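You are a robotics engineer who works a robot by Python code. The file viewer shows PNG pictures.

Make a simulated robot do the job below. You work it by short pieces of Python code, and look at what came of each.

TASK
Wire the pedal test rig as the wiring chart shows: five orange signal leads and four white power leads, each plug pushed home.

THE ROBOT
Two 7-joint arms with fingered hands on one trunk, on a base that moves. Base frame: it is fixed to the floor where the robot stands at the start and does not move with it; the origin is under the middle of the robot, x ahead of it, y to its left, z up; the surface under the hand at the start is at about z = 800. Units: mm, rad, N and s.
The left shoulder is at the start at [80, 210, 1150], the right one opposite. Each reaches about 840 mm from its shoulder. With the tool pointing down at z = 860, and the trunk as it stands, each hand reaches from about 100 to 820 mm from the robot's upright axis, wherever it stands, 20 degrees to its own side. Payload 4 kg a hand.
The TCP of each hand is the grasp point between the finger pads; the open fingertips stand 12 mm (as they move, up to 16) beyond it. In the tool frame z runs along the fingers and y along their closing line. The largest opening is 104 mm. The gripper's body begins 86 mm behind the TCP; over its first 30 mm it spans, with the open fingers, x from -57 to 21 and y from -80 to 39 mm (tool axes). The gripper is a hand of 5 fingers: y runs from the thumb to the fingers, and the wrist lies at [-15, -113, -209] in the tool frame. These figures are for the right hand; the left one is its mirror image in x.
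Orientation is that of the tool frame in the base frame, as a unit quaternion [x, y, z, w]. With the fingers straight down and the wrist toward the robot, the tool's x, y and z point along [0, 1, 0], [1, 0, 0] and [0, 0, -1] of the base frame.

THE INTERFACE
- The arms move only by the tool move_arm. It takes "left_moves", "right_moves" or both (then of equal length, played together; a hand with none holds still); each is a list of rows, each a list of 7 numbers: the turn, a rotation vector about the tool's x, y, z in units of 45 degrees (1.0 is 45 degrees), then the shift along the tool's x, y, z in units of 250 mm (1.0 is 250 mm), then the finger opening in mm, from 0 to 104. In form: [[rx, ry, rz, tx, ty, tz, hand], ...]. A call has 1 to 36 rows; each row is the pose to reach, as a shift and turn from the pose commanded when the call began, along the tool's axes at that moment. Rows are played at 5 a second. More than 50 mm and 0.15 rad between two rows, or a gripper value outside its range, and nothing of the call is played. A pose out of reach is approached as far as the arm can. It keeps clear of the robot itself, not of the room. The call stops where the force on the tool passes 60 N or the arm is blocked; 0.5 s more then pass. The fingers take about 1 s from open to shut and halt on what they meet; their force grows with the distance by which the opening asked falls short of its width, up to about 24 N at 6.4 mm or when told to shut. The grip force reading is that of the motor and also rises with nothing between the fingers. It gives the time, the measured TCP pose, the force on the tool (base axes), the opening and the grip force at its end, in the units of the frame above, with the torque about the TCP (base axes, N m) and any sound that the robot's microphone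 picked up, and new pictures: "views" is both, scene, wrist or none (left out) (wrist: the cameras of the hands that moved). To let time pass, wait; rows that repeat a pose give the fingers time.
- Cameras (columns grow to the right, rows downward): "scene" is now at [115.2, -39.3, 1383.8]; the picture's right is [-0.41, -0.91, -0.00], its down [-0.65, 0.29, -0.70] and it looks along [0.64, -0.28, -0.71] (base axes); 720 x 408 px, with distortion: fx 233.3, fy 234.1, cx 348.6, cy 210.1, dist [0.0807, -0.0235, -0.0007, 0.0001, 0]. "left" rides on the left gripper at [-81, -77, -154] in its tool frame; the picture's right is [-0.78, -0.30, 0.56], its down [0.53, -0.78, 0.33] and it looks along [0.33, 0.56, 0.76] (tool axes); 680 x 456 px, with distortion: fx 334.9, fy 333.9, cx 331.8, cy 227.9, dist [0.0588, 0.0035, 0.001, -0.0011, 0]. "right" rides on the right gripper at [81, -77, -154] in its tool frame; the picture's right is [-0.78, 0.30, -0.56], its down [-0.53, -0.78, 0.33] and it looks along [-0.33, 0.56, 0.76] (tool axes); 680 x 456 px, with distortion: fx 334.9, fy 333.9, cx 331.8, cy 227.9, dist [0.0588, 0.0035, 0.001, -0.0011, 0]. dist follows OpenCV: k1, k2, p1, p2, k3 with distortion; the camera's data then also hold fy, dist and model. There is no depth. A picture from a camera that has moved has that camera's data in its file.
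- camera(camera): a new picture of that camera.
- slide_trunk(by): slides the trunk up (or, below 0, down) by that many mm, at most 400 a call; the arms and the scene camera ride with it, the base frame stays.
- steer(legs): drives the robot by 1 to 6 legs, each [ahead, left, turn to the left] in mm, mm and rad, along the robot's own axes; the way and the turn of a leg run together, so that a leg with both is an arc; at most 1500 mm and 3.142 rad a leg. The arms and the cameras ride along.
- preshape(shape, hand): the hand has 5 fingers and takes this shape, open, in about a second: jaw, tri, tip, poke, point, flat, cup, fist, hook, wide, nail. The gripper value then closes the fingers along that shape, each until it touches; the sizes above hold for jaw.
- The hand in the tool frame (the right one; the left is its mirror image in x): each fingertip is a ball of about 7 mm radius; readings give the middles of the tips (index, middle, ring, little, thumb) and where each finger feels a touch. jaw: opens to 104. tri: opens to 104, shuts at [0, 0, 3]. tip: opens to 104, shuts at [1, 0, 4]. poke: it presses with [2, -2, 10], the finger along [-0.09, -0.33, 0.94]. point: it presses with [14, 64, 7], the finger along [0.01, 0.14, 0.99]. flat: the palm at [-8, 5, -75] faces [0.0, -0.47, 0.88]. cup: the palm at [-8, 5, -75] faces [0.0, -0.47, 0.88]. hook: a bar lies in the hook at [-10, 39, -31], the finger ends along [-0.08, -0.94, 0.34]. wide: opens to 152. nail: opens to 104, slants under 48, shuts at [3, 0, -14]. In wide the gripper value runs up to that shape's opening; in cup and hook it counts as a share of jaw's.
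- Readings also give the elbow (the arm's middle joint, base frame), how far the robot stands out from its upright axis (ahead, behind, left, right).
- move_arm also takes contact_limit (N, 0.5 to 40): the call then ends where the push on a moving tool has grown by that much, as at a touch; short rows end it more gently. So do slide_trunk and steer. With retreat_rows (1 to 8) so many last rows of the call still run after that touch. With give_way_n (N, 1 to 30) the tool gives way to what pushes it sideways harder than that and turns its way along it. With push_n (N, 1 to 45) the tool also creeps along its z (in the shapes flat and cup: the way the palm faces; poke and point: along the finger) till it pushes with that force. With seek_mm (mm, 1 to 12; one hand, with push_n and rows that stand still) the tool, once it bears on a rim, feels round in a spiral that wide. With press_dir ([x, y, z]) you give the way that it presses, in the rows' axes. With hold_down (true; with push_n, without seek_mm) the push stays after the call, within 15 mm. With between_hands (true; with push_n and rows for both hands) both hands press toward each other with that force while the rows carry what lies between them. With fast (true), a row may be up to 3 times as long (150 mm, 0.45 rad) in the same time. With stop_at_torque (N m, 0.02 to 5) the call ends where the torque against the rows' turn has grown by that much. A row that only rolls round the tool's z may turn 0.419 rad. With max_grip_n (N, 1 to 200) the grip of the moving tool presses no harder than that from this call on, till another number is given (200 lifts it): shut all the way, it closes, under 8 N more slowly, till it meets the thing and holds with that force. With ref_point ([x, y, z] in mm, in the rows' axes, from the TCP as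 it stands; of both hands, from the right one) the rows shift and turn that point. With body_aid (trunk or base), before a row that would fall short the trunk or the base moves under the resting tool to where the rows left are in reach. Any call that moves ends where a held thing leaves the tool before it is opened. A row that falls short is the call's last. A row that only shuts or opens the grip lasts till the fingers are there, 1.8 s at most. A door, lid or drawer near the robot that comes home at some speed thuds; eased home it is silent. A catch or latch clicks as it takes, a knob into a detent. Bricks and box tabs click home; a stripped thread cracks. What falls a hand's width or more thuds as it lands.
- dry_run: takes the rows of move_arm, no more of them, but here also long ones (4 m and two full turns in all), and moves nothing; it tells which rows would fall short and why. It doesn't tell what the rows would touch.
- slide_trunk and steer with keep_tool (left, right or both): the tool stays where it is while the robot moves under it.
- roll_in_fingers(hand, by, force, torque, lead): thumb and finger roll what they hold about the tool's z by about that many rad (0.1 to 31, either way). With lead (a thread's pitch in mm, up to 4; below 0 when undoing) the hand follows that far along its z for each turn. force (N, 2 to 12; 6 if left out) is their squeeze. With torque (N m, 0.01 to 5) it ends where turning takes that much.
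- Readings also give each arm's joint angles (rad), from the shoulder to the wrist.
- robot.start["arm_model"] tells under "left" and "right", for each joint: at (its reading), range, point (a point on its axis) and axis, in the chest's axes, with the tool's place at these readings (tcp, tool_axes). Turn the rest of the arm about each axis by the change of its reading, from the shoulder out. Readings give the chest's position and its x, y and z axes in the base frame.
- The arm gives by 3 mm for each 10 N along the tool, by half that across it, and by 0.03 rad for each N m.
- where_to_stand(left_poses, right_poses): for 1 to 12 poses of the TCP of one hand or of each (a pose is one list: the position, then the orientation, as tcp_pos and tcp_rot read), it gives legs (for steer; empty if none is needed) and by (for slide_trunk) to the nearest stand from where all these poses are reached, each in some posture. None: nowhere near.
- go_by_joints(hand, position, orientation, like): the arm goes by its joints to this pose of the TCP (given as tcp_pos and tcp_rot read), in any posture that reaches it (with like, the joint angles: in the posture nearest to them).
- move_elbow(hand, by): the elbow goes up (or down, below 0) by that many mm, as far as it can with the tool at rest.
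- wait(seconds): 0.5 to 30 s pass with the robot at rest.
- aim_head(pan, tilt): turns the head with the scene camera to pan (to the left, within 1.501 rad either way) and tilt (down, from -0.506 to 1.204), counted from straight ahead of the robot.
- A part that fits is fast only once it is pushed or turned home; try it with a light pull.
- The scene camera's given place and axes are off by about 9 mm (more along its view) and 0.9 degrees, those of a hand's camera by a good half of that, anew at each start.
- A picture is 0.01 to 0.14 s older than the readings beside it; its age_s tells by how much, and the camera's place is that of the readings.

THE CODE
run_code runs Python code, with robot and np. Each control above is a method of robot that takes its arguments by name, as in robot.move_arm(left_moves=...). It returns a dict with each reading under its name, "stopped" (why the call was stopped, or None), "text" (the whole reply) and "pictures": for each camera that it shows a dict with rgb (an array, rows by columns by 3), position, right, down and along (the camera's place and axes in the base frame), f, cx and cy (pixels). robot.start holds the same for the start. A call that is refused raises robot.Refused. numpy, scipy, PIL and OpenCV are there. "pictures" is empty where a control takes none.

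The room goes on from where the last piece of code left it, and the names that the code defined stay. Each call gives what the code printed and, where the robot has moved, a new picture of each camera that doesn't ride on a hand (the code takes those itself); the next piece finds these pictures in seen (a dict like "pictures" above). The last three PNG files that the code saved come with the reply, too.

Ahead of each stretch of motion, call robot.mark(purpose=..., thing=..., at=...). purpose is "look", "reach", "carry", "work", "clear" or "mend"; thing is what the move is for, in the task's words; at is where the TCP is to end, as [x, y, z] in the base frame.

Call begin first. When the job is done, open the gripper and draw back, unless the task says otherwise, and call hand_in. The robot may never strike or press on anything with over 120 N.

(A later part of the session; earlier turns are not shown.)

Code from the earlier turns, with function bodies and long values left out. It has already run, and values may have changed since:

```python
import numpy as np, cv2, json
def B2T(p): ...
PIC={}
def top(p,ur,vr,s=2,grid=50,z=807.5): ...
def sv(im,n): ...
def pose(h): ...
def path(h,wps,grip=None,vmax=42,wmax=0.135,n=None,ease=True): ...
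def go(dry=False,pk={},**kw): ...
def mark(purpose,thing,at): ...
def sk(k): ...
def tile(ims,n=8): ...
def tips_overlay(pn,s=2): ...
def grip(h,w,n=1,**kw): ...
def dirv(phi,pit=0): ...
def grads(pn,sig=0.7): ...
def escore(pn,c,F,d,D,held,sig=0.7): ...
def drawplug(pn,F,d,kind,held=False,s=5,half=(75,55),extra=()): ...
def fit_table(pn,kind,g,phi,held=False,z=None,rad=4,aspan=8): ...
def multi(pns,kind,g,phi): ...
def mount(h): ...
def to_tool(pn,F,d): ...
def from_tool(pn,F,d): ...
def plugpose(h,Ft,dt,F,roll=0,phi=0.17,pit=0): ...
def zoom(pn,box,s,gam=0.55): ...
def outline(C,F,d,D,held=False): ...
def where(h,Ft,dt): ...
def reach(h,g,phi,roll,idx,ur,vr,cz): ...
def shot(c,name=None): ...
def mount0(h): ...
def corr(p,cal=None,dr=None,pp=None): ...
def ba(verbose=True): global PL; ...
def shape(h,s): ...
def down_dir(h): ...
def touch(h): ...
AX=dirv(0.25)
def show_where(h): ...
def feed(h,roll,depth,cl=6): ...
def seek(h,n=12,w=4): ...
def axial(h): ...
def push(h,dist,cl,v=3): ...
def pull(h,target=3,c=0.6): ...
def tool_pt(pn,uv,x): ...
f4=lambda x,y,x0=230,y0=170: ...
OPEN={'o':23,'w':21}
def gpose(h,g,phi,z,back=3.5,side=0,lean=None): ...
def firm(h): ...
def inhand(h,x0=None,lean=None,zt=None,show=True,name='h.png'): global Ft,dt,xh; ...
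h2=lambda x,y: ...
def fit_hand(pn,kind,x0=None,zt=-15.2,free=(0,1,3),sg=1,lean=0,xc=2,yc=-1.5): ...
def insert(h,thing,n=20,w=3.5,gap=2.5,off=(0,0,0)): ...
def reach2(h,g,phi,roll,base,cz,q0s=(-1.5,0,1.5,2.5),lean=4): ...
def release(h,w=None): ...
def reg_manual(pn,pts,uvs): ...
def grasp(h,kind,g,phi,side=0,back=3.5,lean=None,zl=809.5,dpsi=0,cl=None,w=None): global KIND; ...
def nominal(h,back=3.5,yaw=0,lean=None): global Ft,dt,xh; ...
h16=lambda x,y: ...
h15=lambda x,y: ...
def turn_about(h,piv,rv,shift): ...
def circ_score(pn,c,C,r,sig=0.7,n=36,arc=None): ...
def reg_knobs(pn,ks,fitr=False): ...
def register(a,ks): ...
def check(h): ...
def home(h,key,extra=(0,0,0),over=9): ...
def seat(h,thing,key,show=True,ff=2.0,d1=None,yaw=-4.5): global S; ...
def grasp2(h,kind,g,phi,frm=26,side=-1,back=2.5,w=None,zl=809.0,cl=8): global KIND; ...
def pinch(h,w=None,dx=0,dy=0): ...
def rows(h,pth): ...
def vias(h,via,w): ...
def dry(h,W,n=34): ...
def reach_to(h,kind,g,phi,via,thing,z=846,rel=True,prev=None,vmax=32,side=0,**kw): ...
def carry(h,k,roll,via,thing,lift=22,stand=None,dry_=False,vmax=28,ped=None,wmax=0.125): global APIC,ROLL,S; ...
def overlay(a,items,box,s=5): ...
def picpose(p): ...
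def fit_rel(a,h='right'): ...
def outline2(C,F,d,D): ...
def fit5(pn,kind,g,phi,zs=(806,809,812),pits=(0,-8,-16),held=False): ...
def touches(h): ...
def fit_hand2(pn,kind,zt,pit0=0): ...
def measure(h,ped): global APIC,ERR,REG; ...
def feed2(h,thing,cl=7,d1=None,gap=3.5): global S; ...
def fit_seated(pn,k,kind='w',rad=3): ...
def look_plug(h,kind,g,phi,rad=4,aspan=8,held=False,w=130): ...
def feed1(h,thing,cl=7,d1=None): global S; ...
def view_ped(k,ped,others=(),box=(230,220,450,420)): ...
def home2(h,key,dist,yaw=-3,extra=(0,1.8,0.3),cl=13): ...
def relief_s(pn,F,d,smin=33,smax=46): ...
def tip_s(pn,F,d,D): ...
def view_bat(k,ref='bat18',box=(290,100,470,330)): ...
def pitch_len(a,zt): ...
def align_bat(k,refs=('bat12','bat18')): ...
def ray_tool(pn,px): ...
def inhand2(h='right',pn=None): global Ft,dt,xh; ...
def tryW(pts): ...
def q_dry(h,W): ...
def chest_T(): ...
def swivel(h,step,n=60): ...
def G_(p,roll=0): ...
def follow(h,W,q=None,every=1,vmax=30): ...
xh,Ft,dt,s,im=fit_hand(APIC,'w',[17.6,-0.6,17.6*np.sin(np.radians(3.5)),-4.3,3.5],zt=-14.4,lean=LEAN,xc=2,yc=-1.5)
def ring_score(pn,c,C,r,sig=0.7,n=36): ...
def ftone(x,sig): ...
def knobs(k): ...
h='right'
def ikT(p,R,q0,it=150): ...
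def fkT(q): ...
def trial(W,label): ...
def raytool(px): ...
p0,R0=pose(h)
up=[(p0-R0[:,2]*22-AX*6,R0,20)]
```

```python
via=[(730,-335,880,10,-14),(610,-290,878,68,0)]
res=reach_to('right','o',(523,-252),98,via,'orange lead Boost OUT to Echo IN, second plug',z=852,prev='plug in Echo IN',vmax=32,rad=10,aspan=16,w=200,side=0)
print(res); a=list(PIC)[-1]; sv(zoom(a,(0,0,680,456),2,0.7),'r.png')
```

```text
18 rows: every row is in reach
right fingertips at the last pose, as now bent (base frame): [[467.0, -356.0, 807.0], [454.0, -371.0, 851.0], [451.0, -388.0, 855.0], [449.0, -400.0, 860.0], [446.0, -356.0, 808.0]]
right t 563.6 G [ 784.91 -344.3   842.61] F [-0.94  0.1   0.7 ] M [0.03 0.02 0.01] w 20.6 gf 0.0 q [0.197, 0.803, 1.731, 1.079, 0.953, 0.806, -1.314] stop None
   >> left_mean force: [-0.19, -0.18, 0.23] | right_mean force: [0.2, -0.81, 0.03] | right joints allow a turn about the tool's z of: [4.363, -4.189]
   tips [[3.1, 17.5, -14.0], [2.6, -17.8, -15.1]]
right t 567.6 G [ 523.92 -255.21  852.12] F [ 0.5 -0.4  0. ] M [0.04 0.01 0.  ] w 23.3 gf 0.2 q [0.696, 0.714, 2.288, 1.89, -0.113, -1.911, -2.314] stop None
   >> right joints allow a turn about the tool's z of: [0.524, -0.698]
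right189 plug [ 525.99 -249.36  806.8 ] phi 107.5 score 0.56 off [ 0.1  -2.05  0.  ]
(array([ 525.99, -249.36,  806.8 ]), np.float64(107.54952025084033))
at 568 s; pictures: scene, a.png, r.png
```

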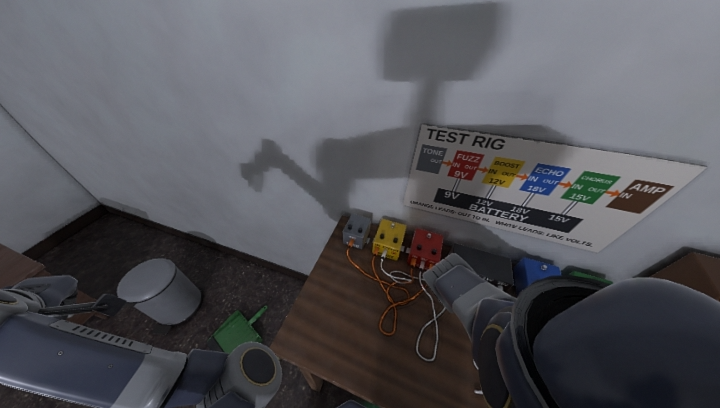

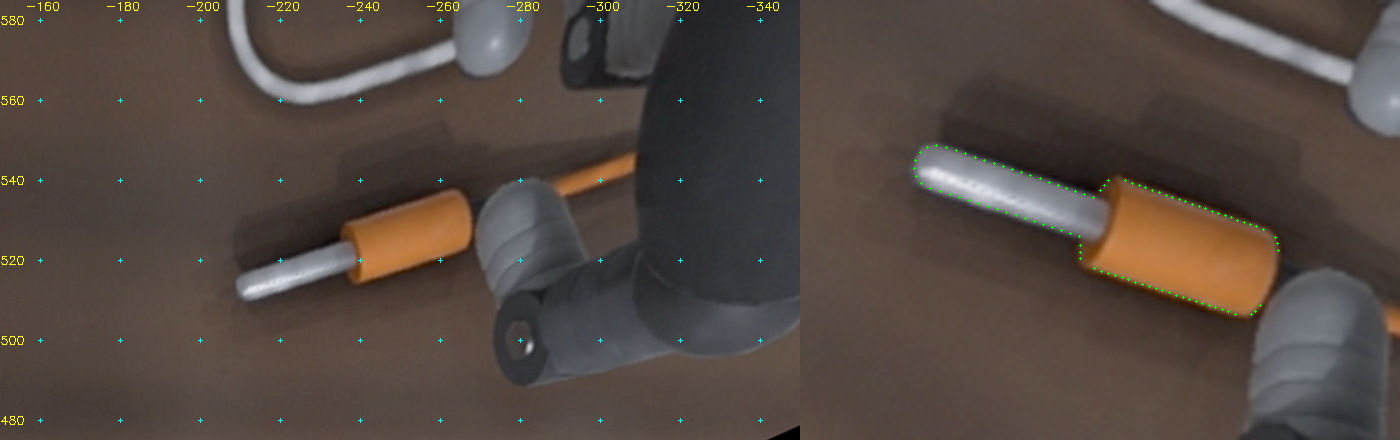

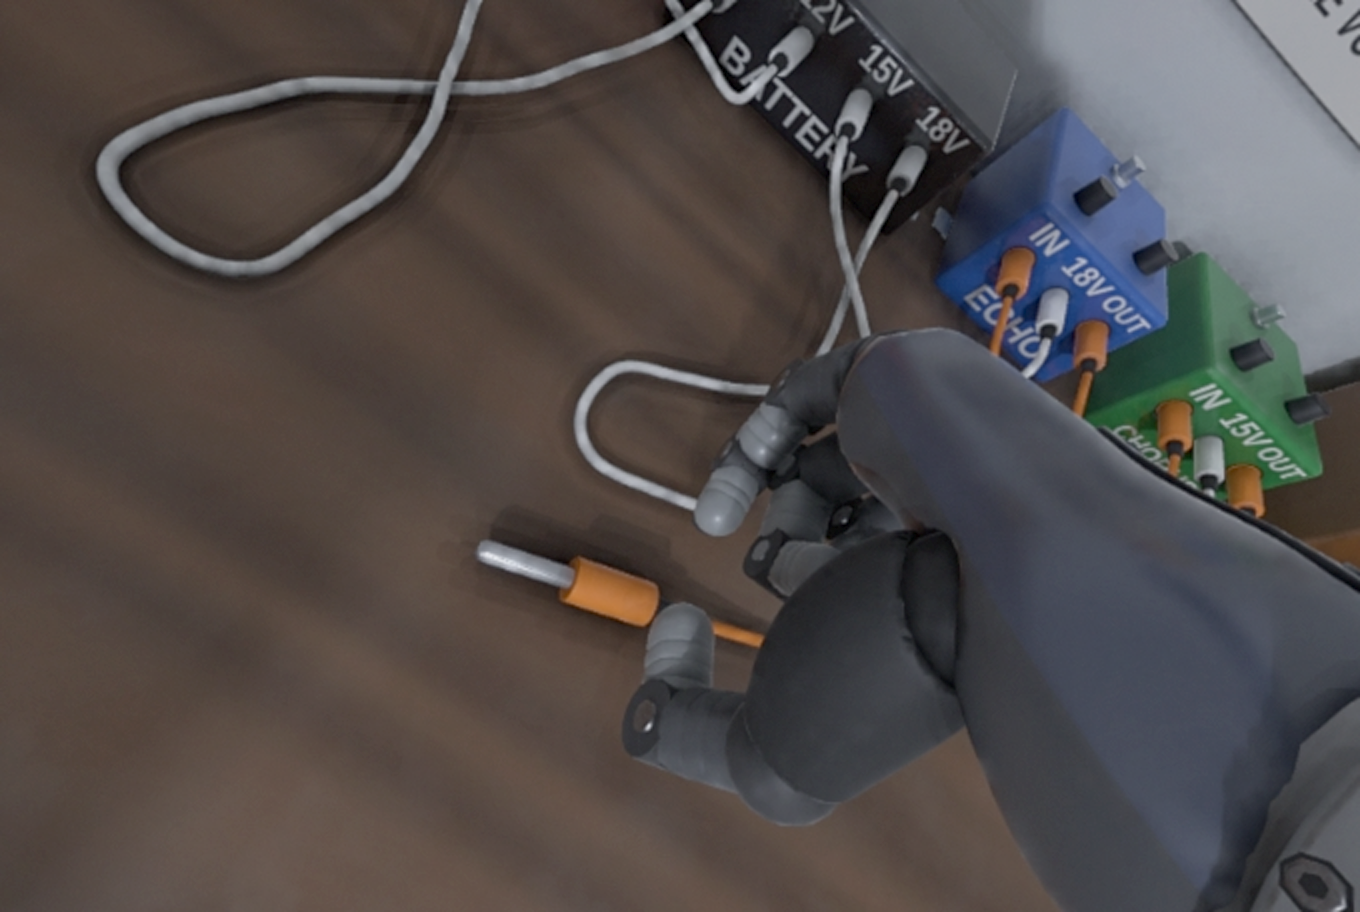

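```python
g=np.array([526.0,-250.3,806.8]); ph=107.5
r=go(right=[gpose(h,g,ph,824,2.3,-1)+(22,),gpose(h,g,ph,806,2.3,-1)+(22,),gpose(h,g,ph,830,2.3,-1)+(0,)],pk=dict(vmax=10),dry=True)
if 'every row is in reach' in r['text']:
    ok=grasp('right','o',g,ph,side=-1,back=2.3,cl=8,w=22); print(ok)
    a=shot(h); sv(zoom(a,(260,190,440,370),5,0.7),'r.png')
```

```text
10 rows; every row is in reach
right fingertips at the last pose, as now bent (base frame): [[480.0, -356.0, 829.0], [460.0, -371.0, 862.0], [457.0, -389.0, 868.0], [458.0, -400.0, 874.0], [442.0, -359.0, 830.0]]
right t 569.9 G [ 526.83 -253.04  808.62] F [-0.17 -0.14  0.1 ] M [-0.03  0.01 -0.01] w 23.3 gf 0.1 q [0.649, 0.625, 2.276, 1.719, -0.096, -1.838, -2.391] stop None
   >> right joints allow a turn about the tool's z of: [0.524, -0.873]
right t 572.4 G [ 525.14 -252.49  806.42] F [-1.44  0.51  3.5 ] M [ 0.03 -0.04  0.01] w 9.2 gf 8.4 q [0.649, 0.621, 2.276, 1.71, -0.093, -1.833, -2.391] stop None
    ['right_touch: [[3.8, 8.1, -12.4], -, -, -, [3.1, -8.6, -14.4]]'] [[3.9, 11.2, -13.9], [3.5, -12.9, -16.1]]
True
at 572 s; pictures: scene, r.png
```

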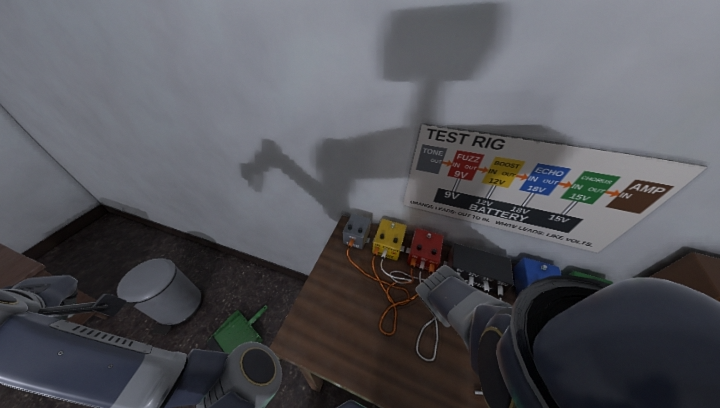

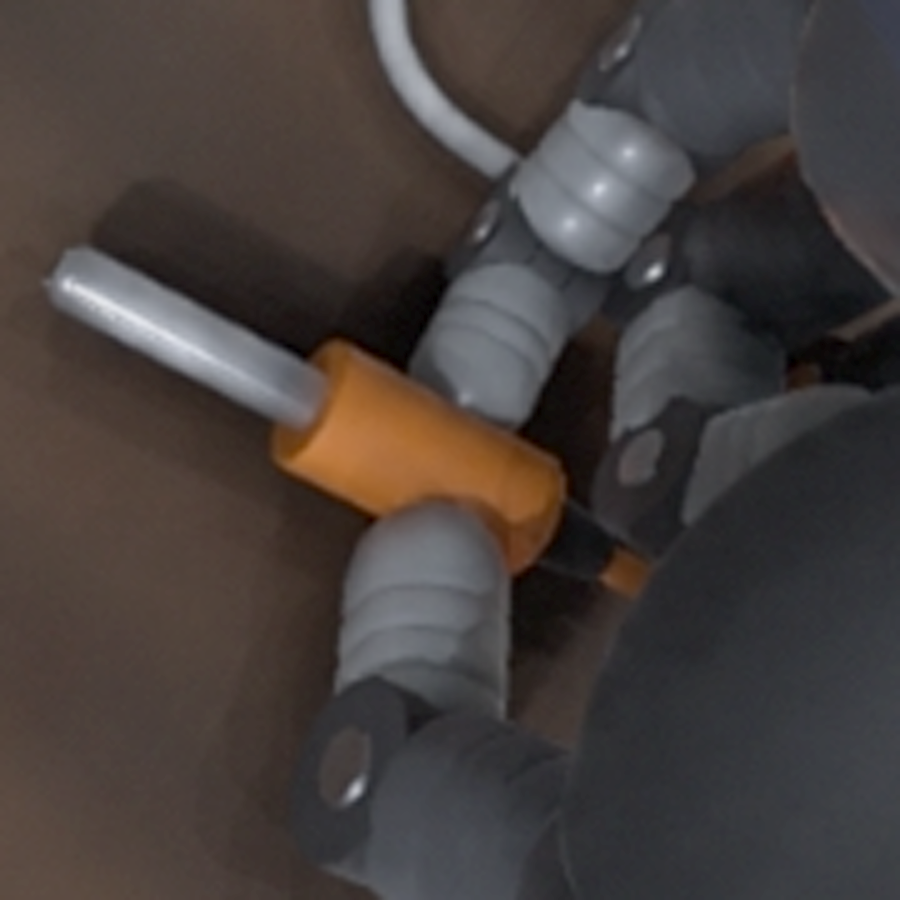

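```python
firm(h); a,im=inhand2(); sv(im,'a.png')
for k in list(PIC)[-42:]:
    p=PIC[k]
    if p['cam']=='right': print(k,p['st']['t'],np.round(B2T(p['st']['right_tcp_pos'])),np.round(B2T(p['along']),2))
```

```text
right t 573.2 G [ 525.37 -252.43  806.52] F [-0.06 -0.22  2.7 ] M [ 0.03  0.03 -0.01] w 7.5 gf 24.1 q [0.648, 0.621, 2.276, 1.712, -0.094, -1.833, -2.391] stop None
    ['right_touch: [[3.1, 5.9, -13.9], -, -, -, [3.1, -8.2, -15.5]]'] [[3.9, 9.1, -14.1], [3.5, -12.9, -16.1]]
right191 in hand [18.74 -0.14  0.   -2.48  0.  ] L 38.4+29.6 pl -1.0 zt -15.1 score 0.56 tip yaw -1.0 y at pinch -0.8, touch -1.1
right150 434.6 [ 520. -452.  794.] [ 0.58 -0.24 -0.78]
right151 440.6 [ 492. -456.  797.] [ 0.6  -0.15 -0.78]
right152 445.6 [ 491. -453.  793.] [ 0.62  0.05 -0.78]
right153 450.4 [ 743. -404.  828.] [-0.32 -0.15 -0.93]
right154 455.9 [ 786. -404.  830.] [-0.34 -0.14 -0.93]
right155 461.2 [ 525. -318.  836.] [ 0.6  -0.17 -0.78]
right156 464.8 [ 529. -320.  797.] [ 0.57 -0.24 -0.78]
right157 466.7 [ 529. -311.  824.] [ 0.57 -0.24 -0.78]
right158 468.9 [ 620. -234.  828.] [ 0.28 -0.55 -0.78]
right160 468.9 [ 620. -234.  828.] [ 0.28 -0.55 -0.78]
right161 473.6 [ 673. -220.  794.] [ 0.24 -0.57 -0.79]
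right162 477.2 [ 672. -217.  792.] [ 0.25 -0.57 -0.79]
right163 481.2 [766. -47. 830.] [-0.29 -0.82 -0.49]
right164 483.1 [778. -44. 832.] [-0.28 -0.83 -0.48]
right165 484.4 [782. -44. 832.] [-0.28 -0.83 -0.48]
right166 487.1 [783. -42. 832.] [-0.31 -0.82 -0.48]
right167 493.1 [689. 224. 831.] [ 0.54 -0.3  -0.78]
right168 498.4 [692. 220. 793.] [ 0.55 -0.3  -0.78]
right169 502.4 [742. -16. 828.] [-0.28 -0.83 -0.48]
right170 508.8 [783. -12. 829.] [-0.35 -0.79 -0.51]
right171 514.7 [733. 217. 833.] [ 0.55 -0.29 -0.78]
right172 519.3 [740. 214. 794.] [ 0.54 -0.31 -0.79]
right173 520.2 [740. 213. 794.] [ 0.54 -0.31 -0.79]
right174 523.7 [740. 221. 828.] [-0.28 -0.22 -0.93]
right175 529.9 [786. 221. 830.] [-0.3  -0.2  -0.93]
right177 529.9 [786. 221. 830.] [-0.3  -0.2  -0.93]
right178 538.0 [ 523. -267.  838.] [ 0.57 -0.25 -0.78]
right180 540.6 [ 540. -285.  795.] [ 0.53 -0.32 -0.79]
right181 543.5 [ 512. -286.  796.] [ 0.55 -0.3  -0.78]
right182 543.5 [ 512. -286.  796.] [ 0.55 -0.3  -0.78]
right183 545.6 [ 476. -292.  795.] [ 0.55 -0.3  -0.78]
right184 546.9 [ 476. -292.  795.] [ 0.55 -0.3  -0.78]
right185 551.6 [ 476. -271.  793.] [ 0.58 -0.22 -0.78]
right186 556.0 [ 744. -354.  828.] [-0.33 -0.8  -0.5 ]
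right187 558.5 [ 773. -355.  831.] [-0.32 -0.8  -0.5 ]
right188 561.9 [ 786. -355.  828.] [-0.37 -0.79 -0.49]
right189 567.6 [ 526. -256.  838.] [ 0.59 -0.2  -0.78]
right190 572.4 [ 527. -253.  792.] [ 0.61 -0.1  -0.78]
right191 573.2 [ 527. -253.  792.] [ 0.61 -0.1  -0.78]
at 573 s; pictures: scene, a.png
```

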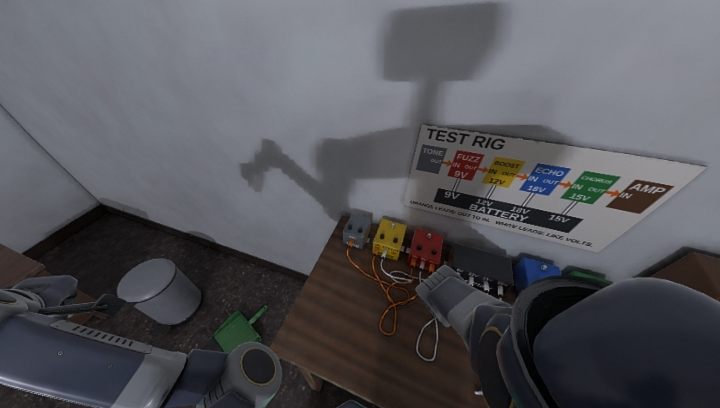

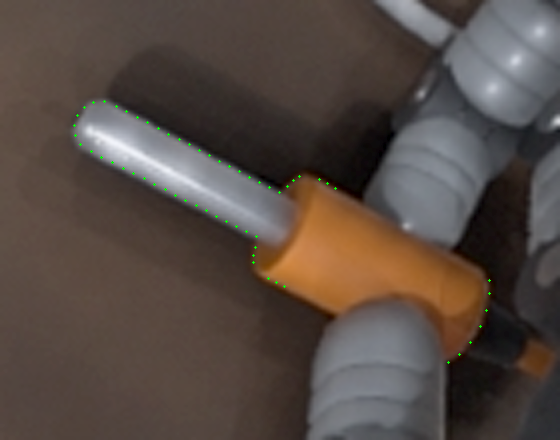

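```python
ks=['right153','right155','right158','right163']
ims=[top(PIC[k],(420,820),(-700,-150),1.5,50,z=803) for k in ks]
sv(np.vstack([np.hstack(ims[:2]),np.hstack(ims[2:])]),'t.png')
ks=['right150','right152','right153','right154']
sv(np.vstack([np.hstack([zoom(k,(0,0,680,456),1.3,0.7) for k in ks[:2]]),np.hstack([zoom(k,(0,0,680,456),1.3,0.7) for k in ks[2:]])]),'r.png')
l=shot('left'); sv(zoom(l,(0,0,680,456),1.3,0.7),'l.png')
```

```text
at 573 s; pictures: t.png, r.png, l.png
```

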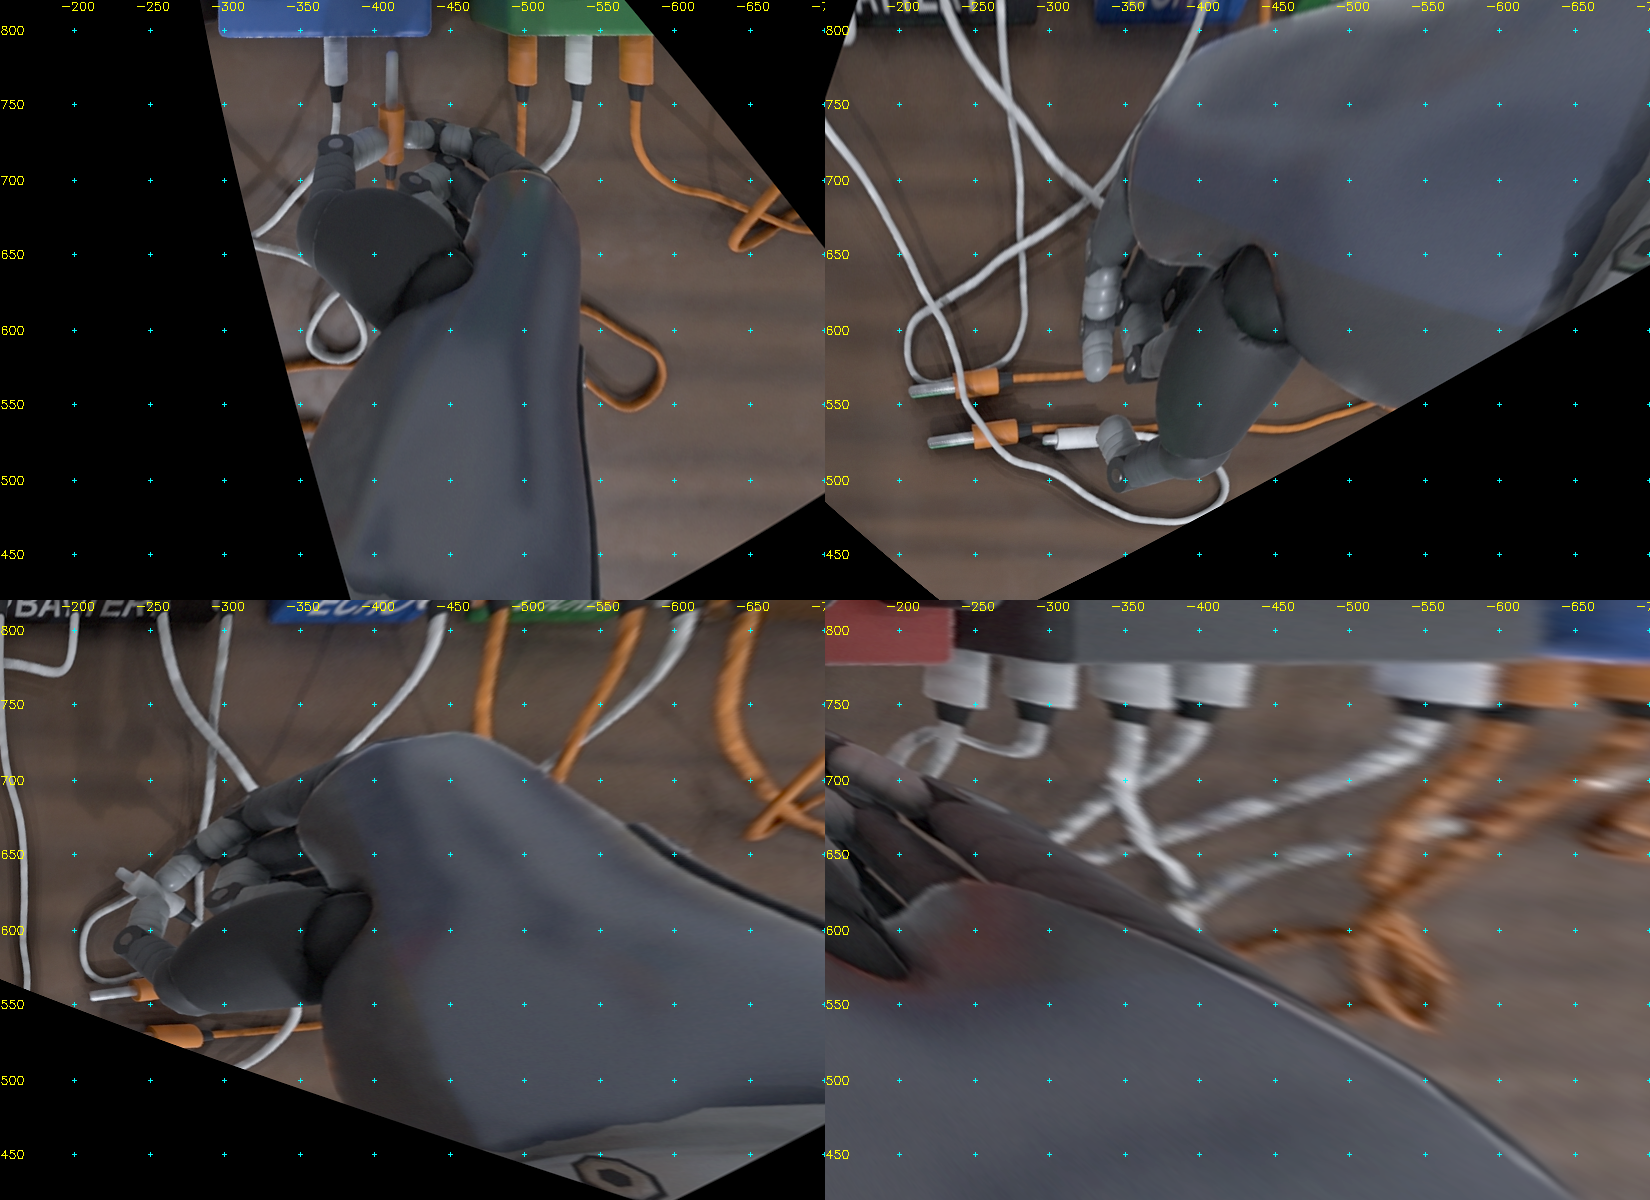

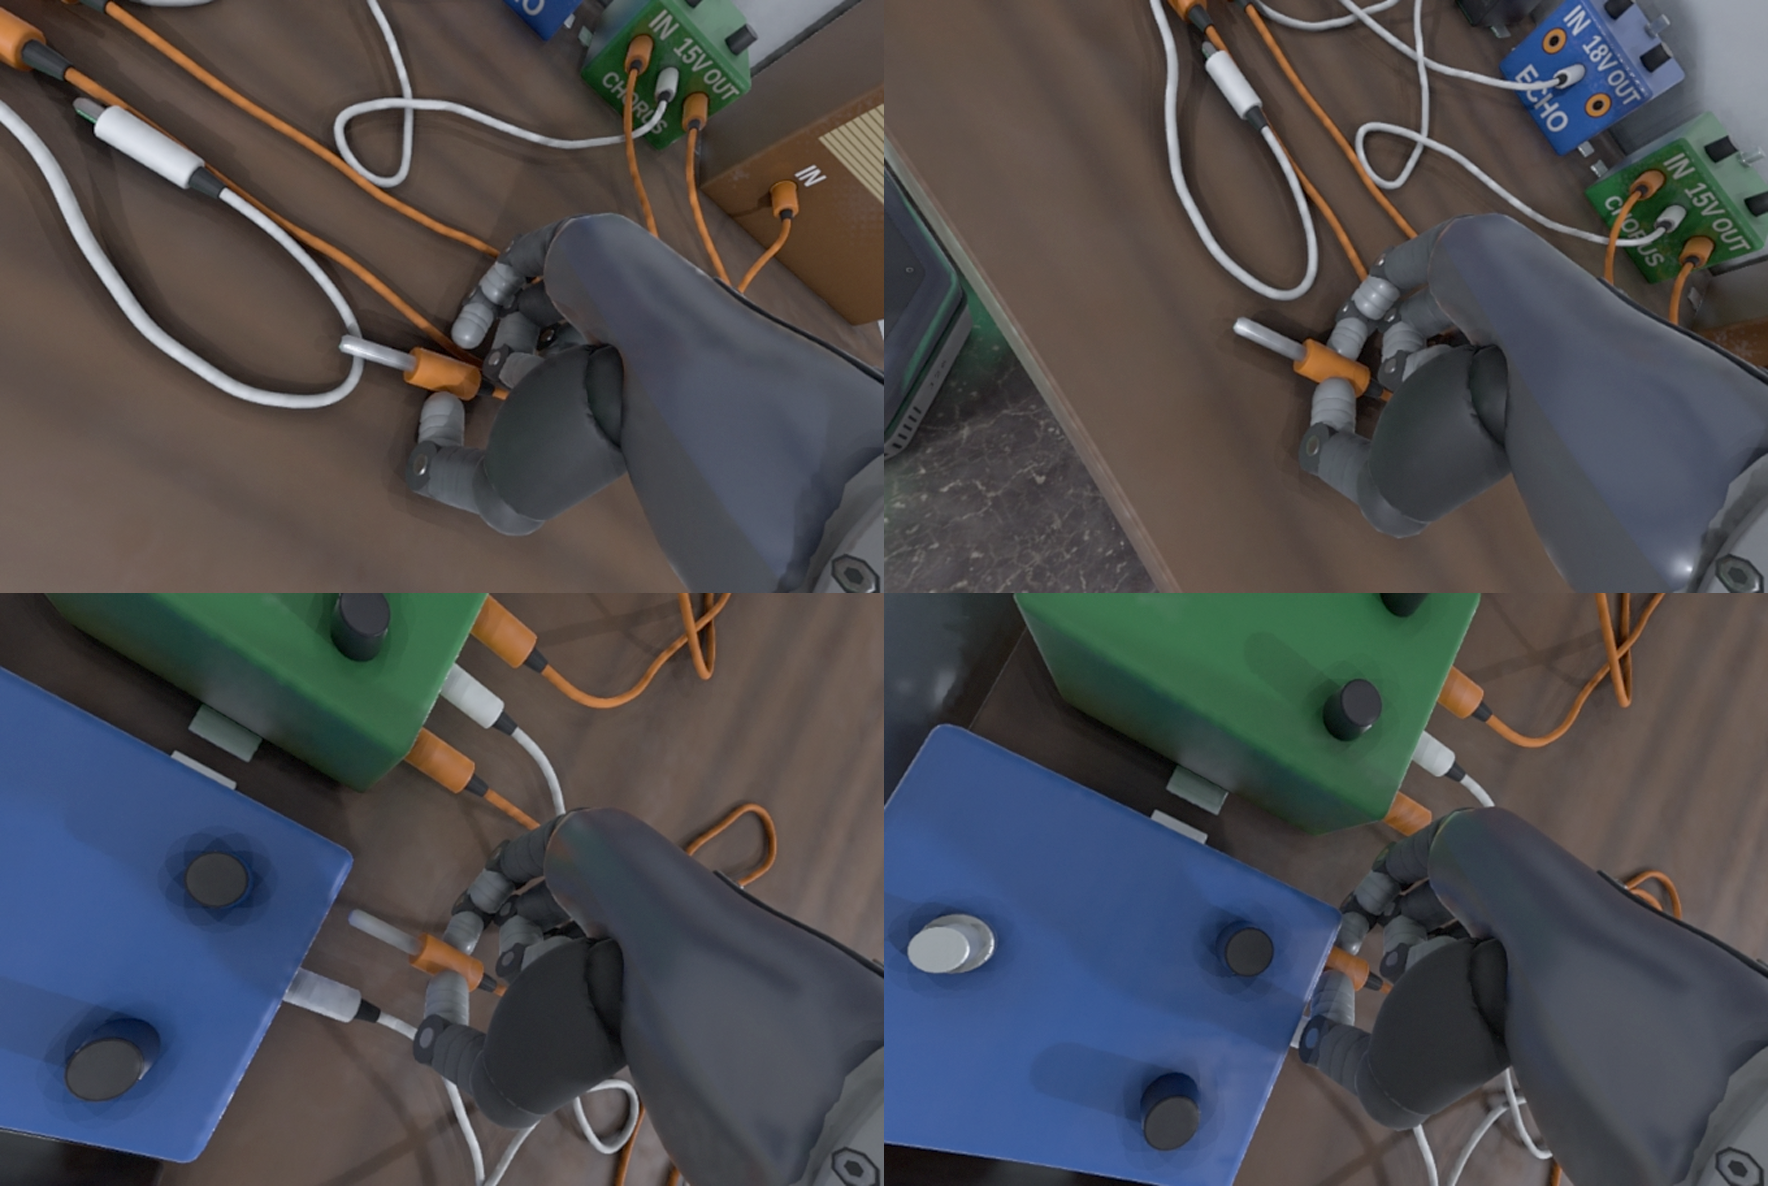

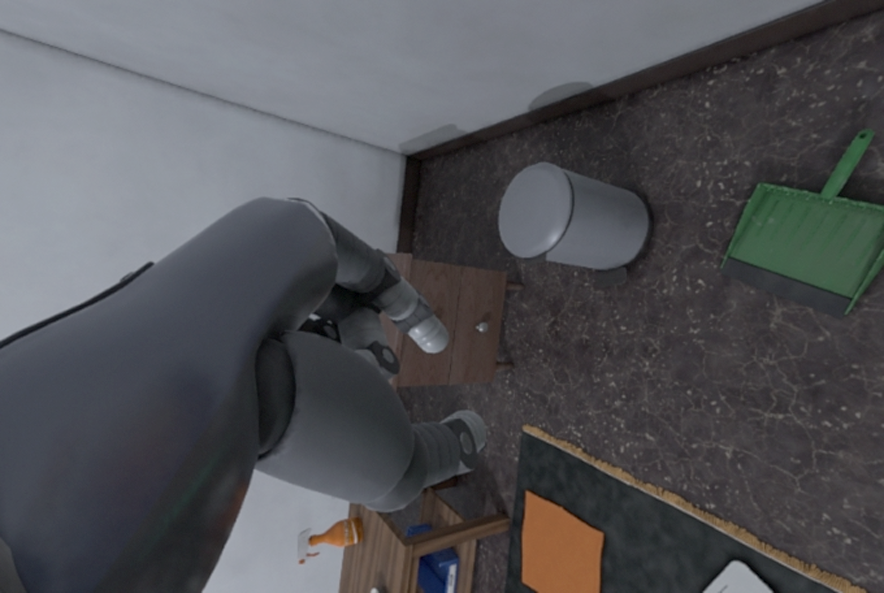

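```python
s_=shot('scene')
rowsI=[]
for z in (803,820,838):
    rowsI.append(np.hstack([top(PIC[k],(640,830),(-90,150),2.2,50,z=z) for k in ('right177','right171',s_)]))
sv(np.vstack(rowsI),'t.png')
```

```text
at 573 s; pictures: t.png
```

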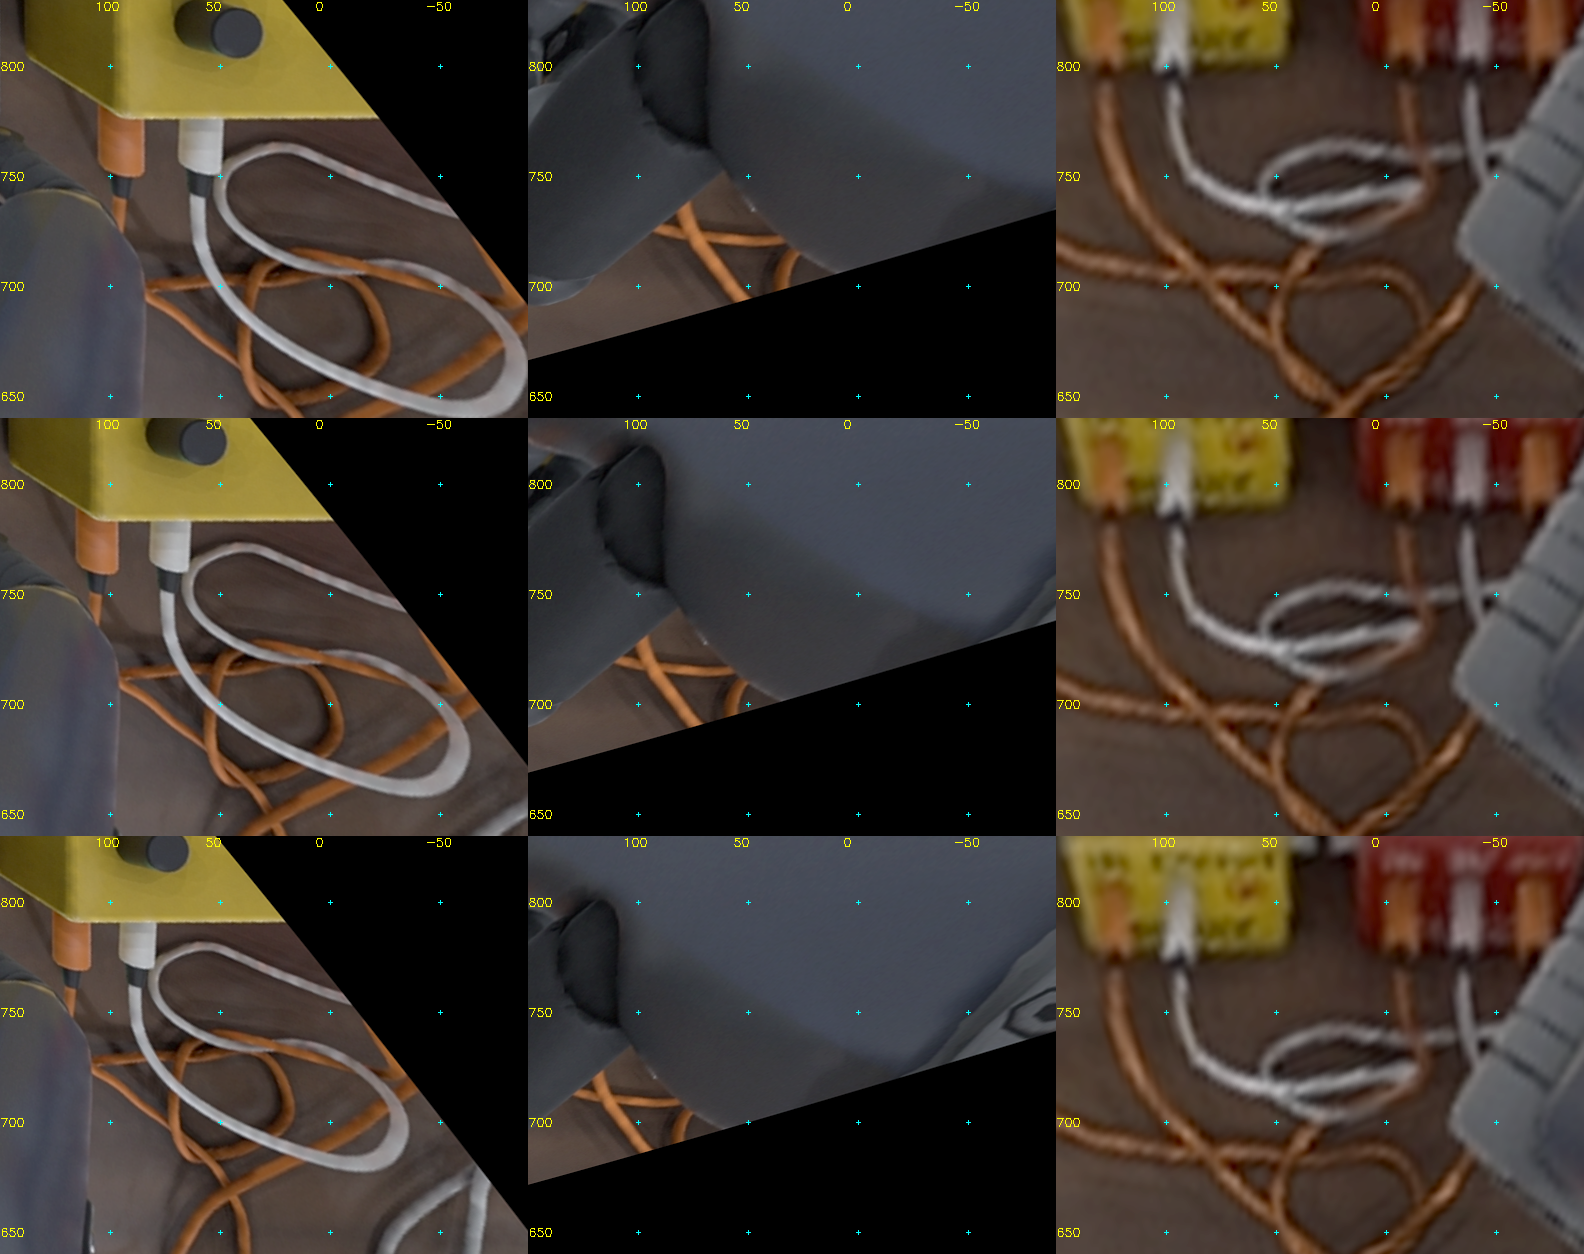

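```python
p0,R0=pose(h); ROLL=25; S=sk('boost_out')
tail=[(755,40,885,2,22)]
for nm,via in [('mid',[(620,-255,880,60,0),(715,-80,900,18,10)]),('wide',[(620,-290,880,70,0),(715,-80,900,22,10)]),('m2',[(610,-245,880,65,0),(690,-170,895,35,0),(730,-60,900,14,12)])]:
    W=[(p0+[0,0,22],R0,0)]+[plugpose(h,Ft,dt,v[:3],v[4],v[3])+(0,) for v in via]
    print(nm); r=go(right=W,pk=dict(vmax=26,wmax=0.12),dry=True)
    W2=W+[plugpose(h,Ft,dt,v[:3],v[4],v[3])+(0,) for v in tail]+[plugpose(h,Ft,dt,S-AX*39,ROLL)+(0,),plugpose(h,Ft,dt,S+AX*8,ROLL)+(0,)]
    r=go(right=W2,pk=dict(vmax=26,wmax=0.12),dry=True)
```

```text
mid
22 rows; every row is in reach
right fingertips at the last pose, as now bent (base frame): [[665.0, -241.0, 898.0], [650.0, -239.0, 943.0], [633.0, -238.0, 948.0], [621.0, -239.0, 952.0], [663.0, -220.0, 903.0]]
30 rows; every row is in reach
right fingertips at the last pose, as now bent (base frame): [[786.0, -116.0, 839.0], [770.0, -120.0, 883.0], [753.0, -116.0, 889.0], [741.0, -114.0, 893.0], [790.0, -97.0, 850.0]]
wide
24 rows; every row is in reach
right fingertips at the last pose, as now bent (base frame): [[666.0, -242.0, 898.0], [651.0, -241.0, 943.0], [634.0, -242.0, 948.0], [621.0, -243.0, 952.0], [663.0, -221.0, 903.0]]
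30 rows; every row is in reach
right fingertips at the last pose, as now bent (base frame): [[786.0, -116.0, 839.0], [770.0, -120.0, 883.0], [753.0, -116.0, 889.0], [741.0, -114.0, 893.0], [790.0, -97.0, 850.0]]
m2
19 rows; every row is in reach
right fingertips at the last pose, as now bent (base frame): [[684.0, -223.0, 897.0], [669.0, -222.0, 943.0], [651.0, -220.0, 948.0], [639.0, -220.0, 952.0], [683.0, -202.0, 904.0]]
27 rows; every row is in reach
right fingertips at the last pose, as now bent (base frame): [[786.0, -116.0, 839.0], [770.0, -120.0, 883.0], [753.0, -116.0, 889.0], [741.0, -114.0, 893.0], [790.0, -97.0, 850.0]]
at 573 s; pictures: scene
```

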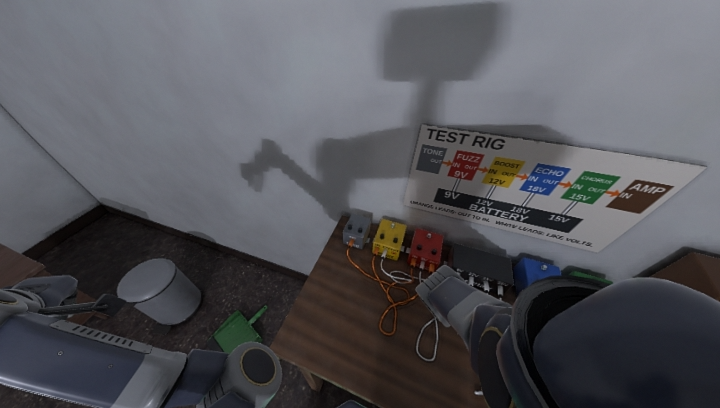

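```python
via=[(610,-245,880,65,0),(690,-170,895,35,0),(728,-70,900,14,4)]
W=[(p0+[0,0,22],R0,0)]+[plugpose(h,Ft,dt,v[:3],v[4],v[3])+(0,) for v in via]
r=go(right=W,pk=dict(vmax=24,wmax=0.115),dry=True)
if 'every row is in reach' in r['text']:
    mark("carry","orange plug to Boost OUT",plugpose(h,Ft,dt,S,ROLL)[0])
    r=go(right=W,pk=dict(vmax=24,wmax=0.115))
    a,im=inhand2(); sv(zoom(a,(0,0,680,456),2,0.7),'r.png')
    s_=shot('scene'); sv(zoom(s_,(310,190,560,400),4,0.7),'s.png')
```

```text
20 rows; right hand would fall short: row 17 (row 17: joint 3 at its end (1 is at the shoulder); short by 3.0 mm and 0.017 rad; another posture of the arm reaches the last pose; with body_aid the robot looks for a place from which the rows are in reach)
right fingertips at the last pose, as now bent (base frame): [[680.0, -233.0, 899.0], [664.0, -225.0, 943.0], [647.0, -223.0, 948.0], [635.0, -222.0, 952.0], [679.0, -211.0, 902.0]]
at 573 s; pictures: scene
```

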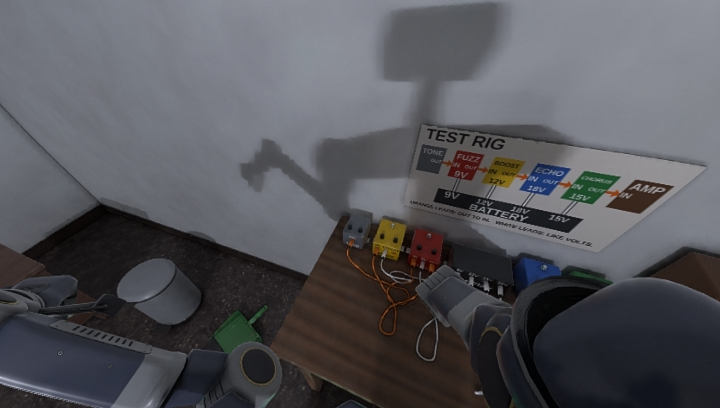

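```python
def robust(W):
    out=[]
    for vm,wm in [(16,0.08),(20,0.1),(24,0.115),(28,0.125)]:
        pt=path(h,W,vmax=vm,wmax=wm)
        if len(pt)>36: out.append('-'); continue
        t=robot.dry_run(right_moves=rows(h,pt))['text']; out.append('ok%d'%len(pt) if 'every row is in reach' in t else t[t.find('fall short'):][:70])
    return out
cands={'a':[(620,-265,880,60,0),(715,-200,895,22,0),(740,-70,900,8,10)],
       'b':[(620,-265,880,60,0),(720,-210,895,30,5),(745,-70,900,12,15)],
       'c':[(630,-275,875,55,0),(725,-230,885,15,0),(745,-70,895,4,12)],
       'd':[(610,-245,880,65,0),(700,-180,895,32,8),(735,-65,900,12,18)],
       'e':[(620,-265,880,60,-8),(715,-200,895,22,-8),(740,-70,900,8,0)]}
for nm,via in cands.items():
    W=[(p0+[0,0,22],R0,0)]+[plugpose(h,Ft,dt,v[:3],v[4],v[3])+(0,) for v in via]
    print(nm,robust(W))
```

```text
a ['fall short: row 26 (row 26: joint 3 at its end (1 is at the shoulder);', 'fall short: row 21 (row 21: joint 3 at its end (1 is at the shoulder);', 'fall short: row 19 (row 19: joint 3 at its end (1 is at the shoulder);', 'fall short: row 17 (row 17: joint 3 at its end (1 is at the shoulder);']
b ['ok33', 'ok26', 'ok23', 'ok20']
c ['-', 'fall short: row 23 (row 23: joint 3 at its end (1 is at the shoulder);', 'fall short: row 20 (row 20: joint 3 at its end (1 is at the shoulder);', 'fall short: row 18 (row 18: joint 3 at its end (1 is at the shoulder);']
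d ['ok29', 'ok24', 'ok21', 'ok19']
e ['ok32', 'ok26', 'ok23', 'ok21']
at 573 s; pictures: scene
```

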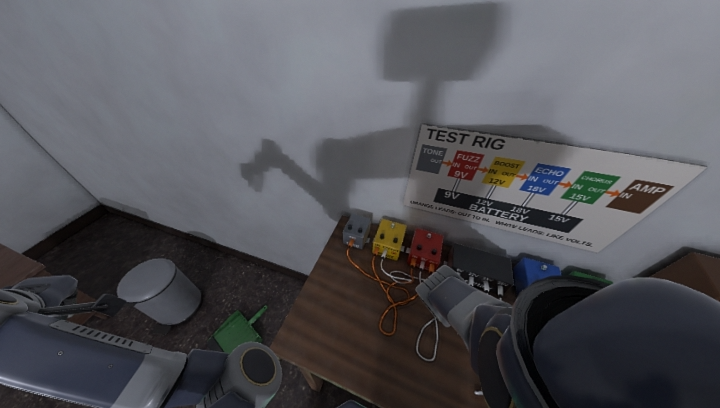

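```python
via=cands['d']
W=[(p0+[0,0,22],R0,0)]+[plugpose(h,Ft,dt,v[:3],v[4],v[3])+(0,) for v in via]
mark("carry","orange plug to Boost OUT",plugpose(h,Ft,dt,S,ROLL)[0])
r=go(right=W,pk=dict(vmax=24,wmax=0.115))
a,im=inhand2(); sv(zoom(a,(0,0,680,456),2,0.7),'r.png')
s_=shot('scene'); sv(zoom(s_,(310,190,560,400),4,0.7),'s.png')
```

```text
right t 577.9 G [714.75 -66.64 899.58] F [ 0.82 -0.03  0.2 ] M [ 0.01  0.01 -0.01] w 6.9 gf 23.9 q [-0.152, 1.681, 2.436, 1.824, -1.747, -0.405, 0.803] stop None
   >> right_touch: [[3.0, 4.5, -13.8], -, -, -, [2.8, -7.9, -14.5]] | right joints allow a turn about the tool's z of: [2.618, 0.0]
right194 in hand [19.06 -1.2  -0.36 -3.36 -1.09] L 38.4+29.4 pl -1.4 zt -14.8 score 0.41 tip yaw -1.0 y at pinch -1.6, touch -1.7
at 578 s; pictures: scene, r.png, s.png
```

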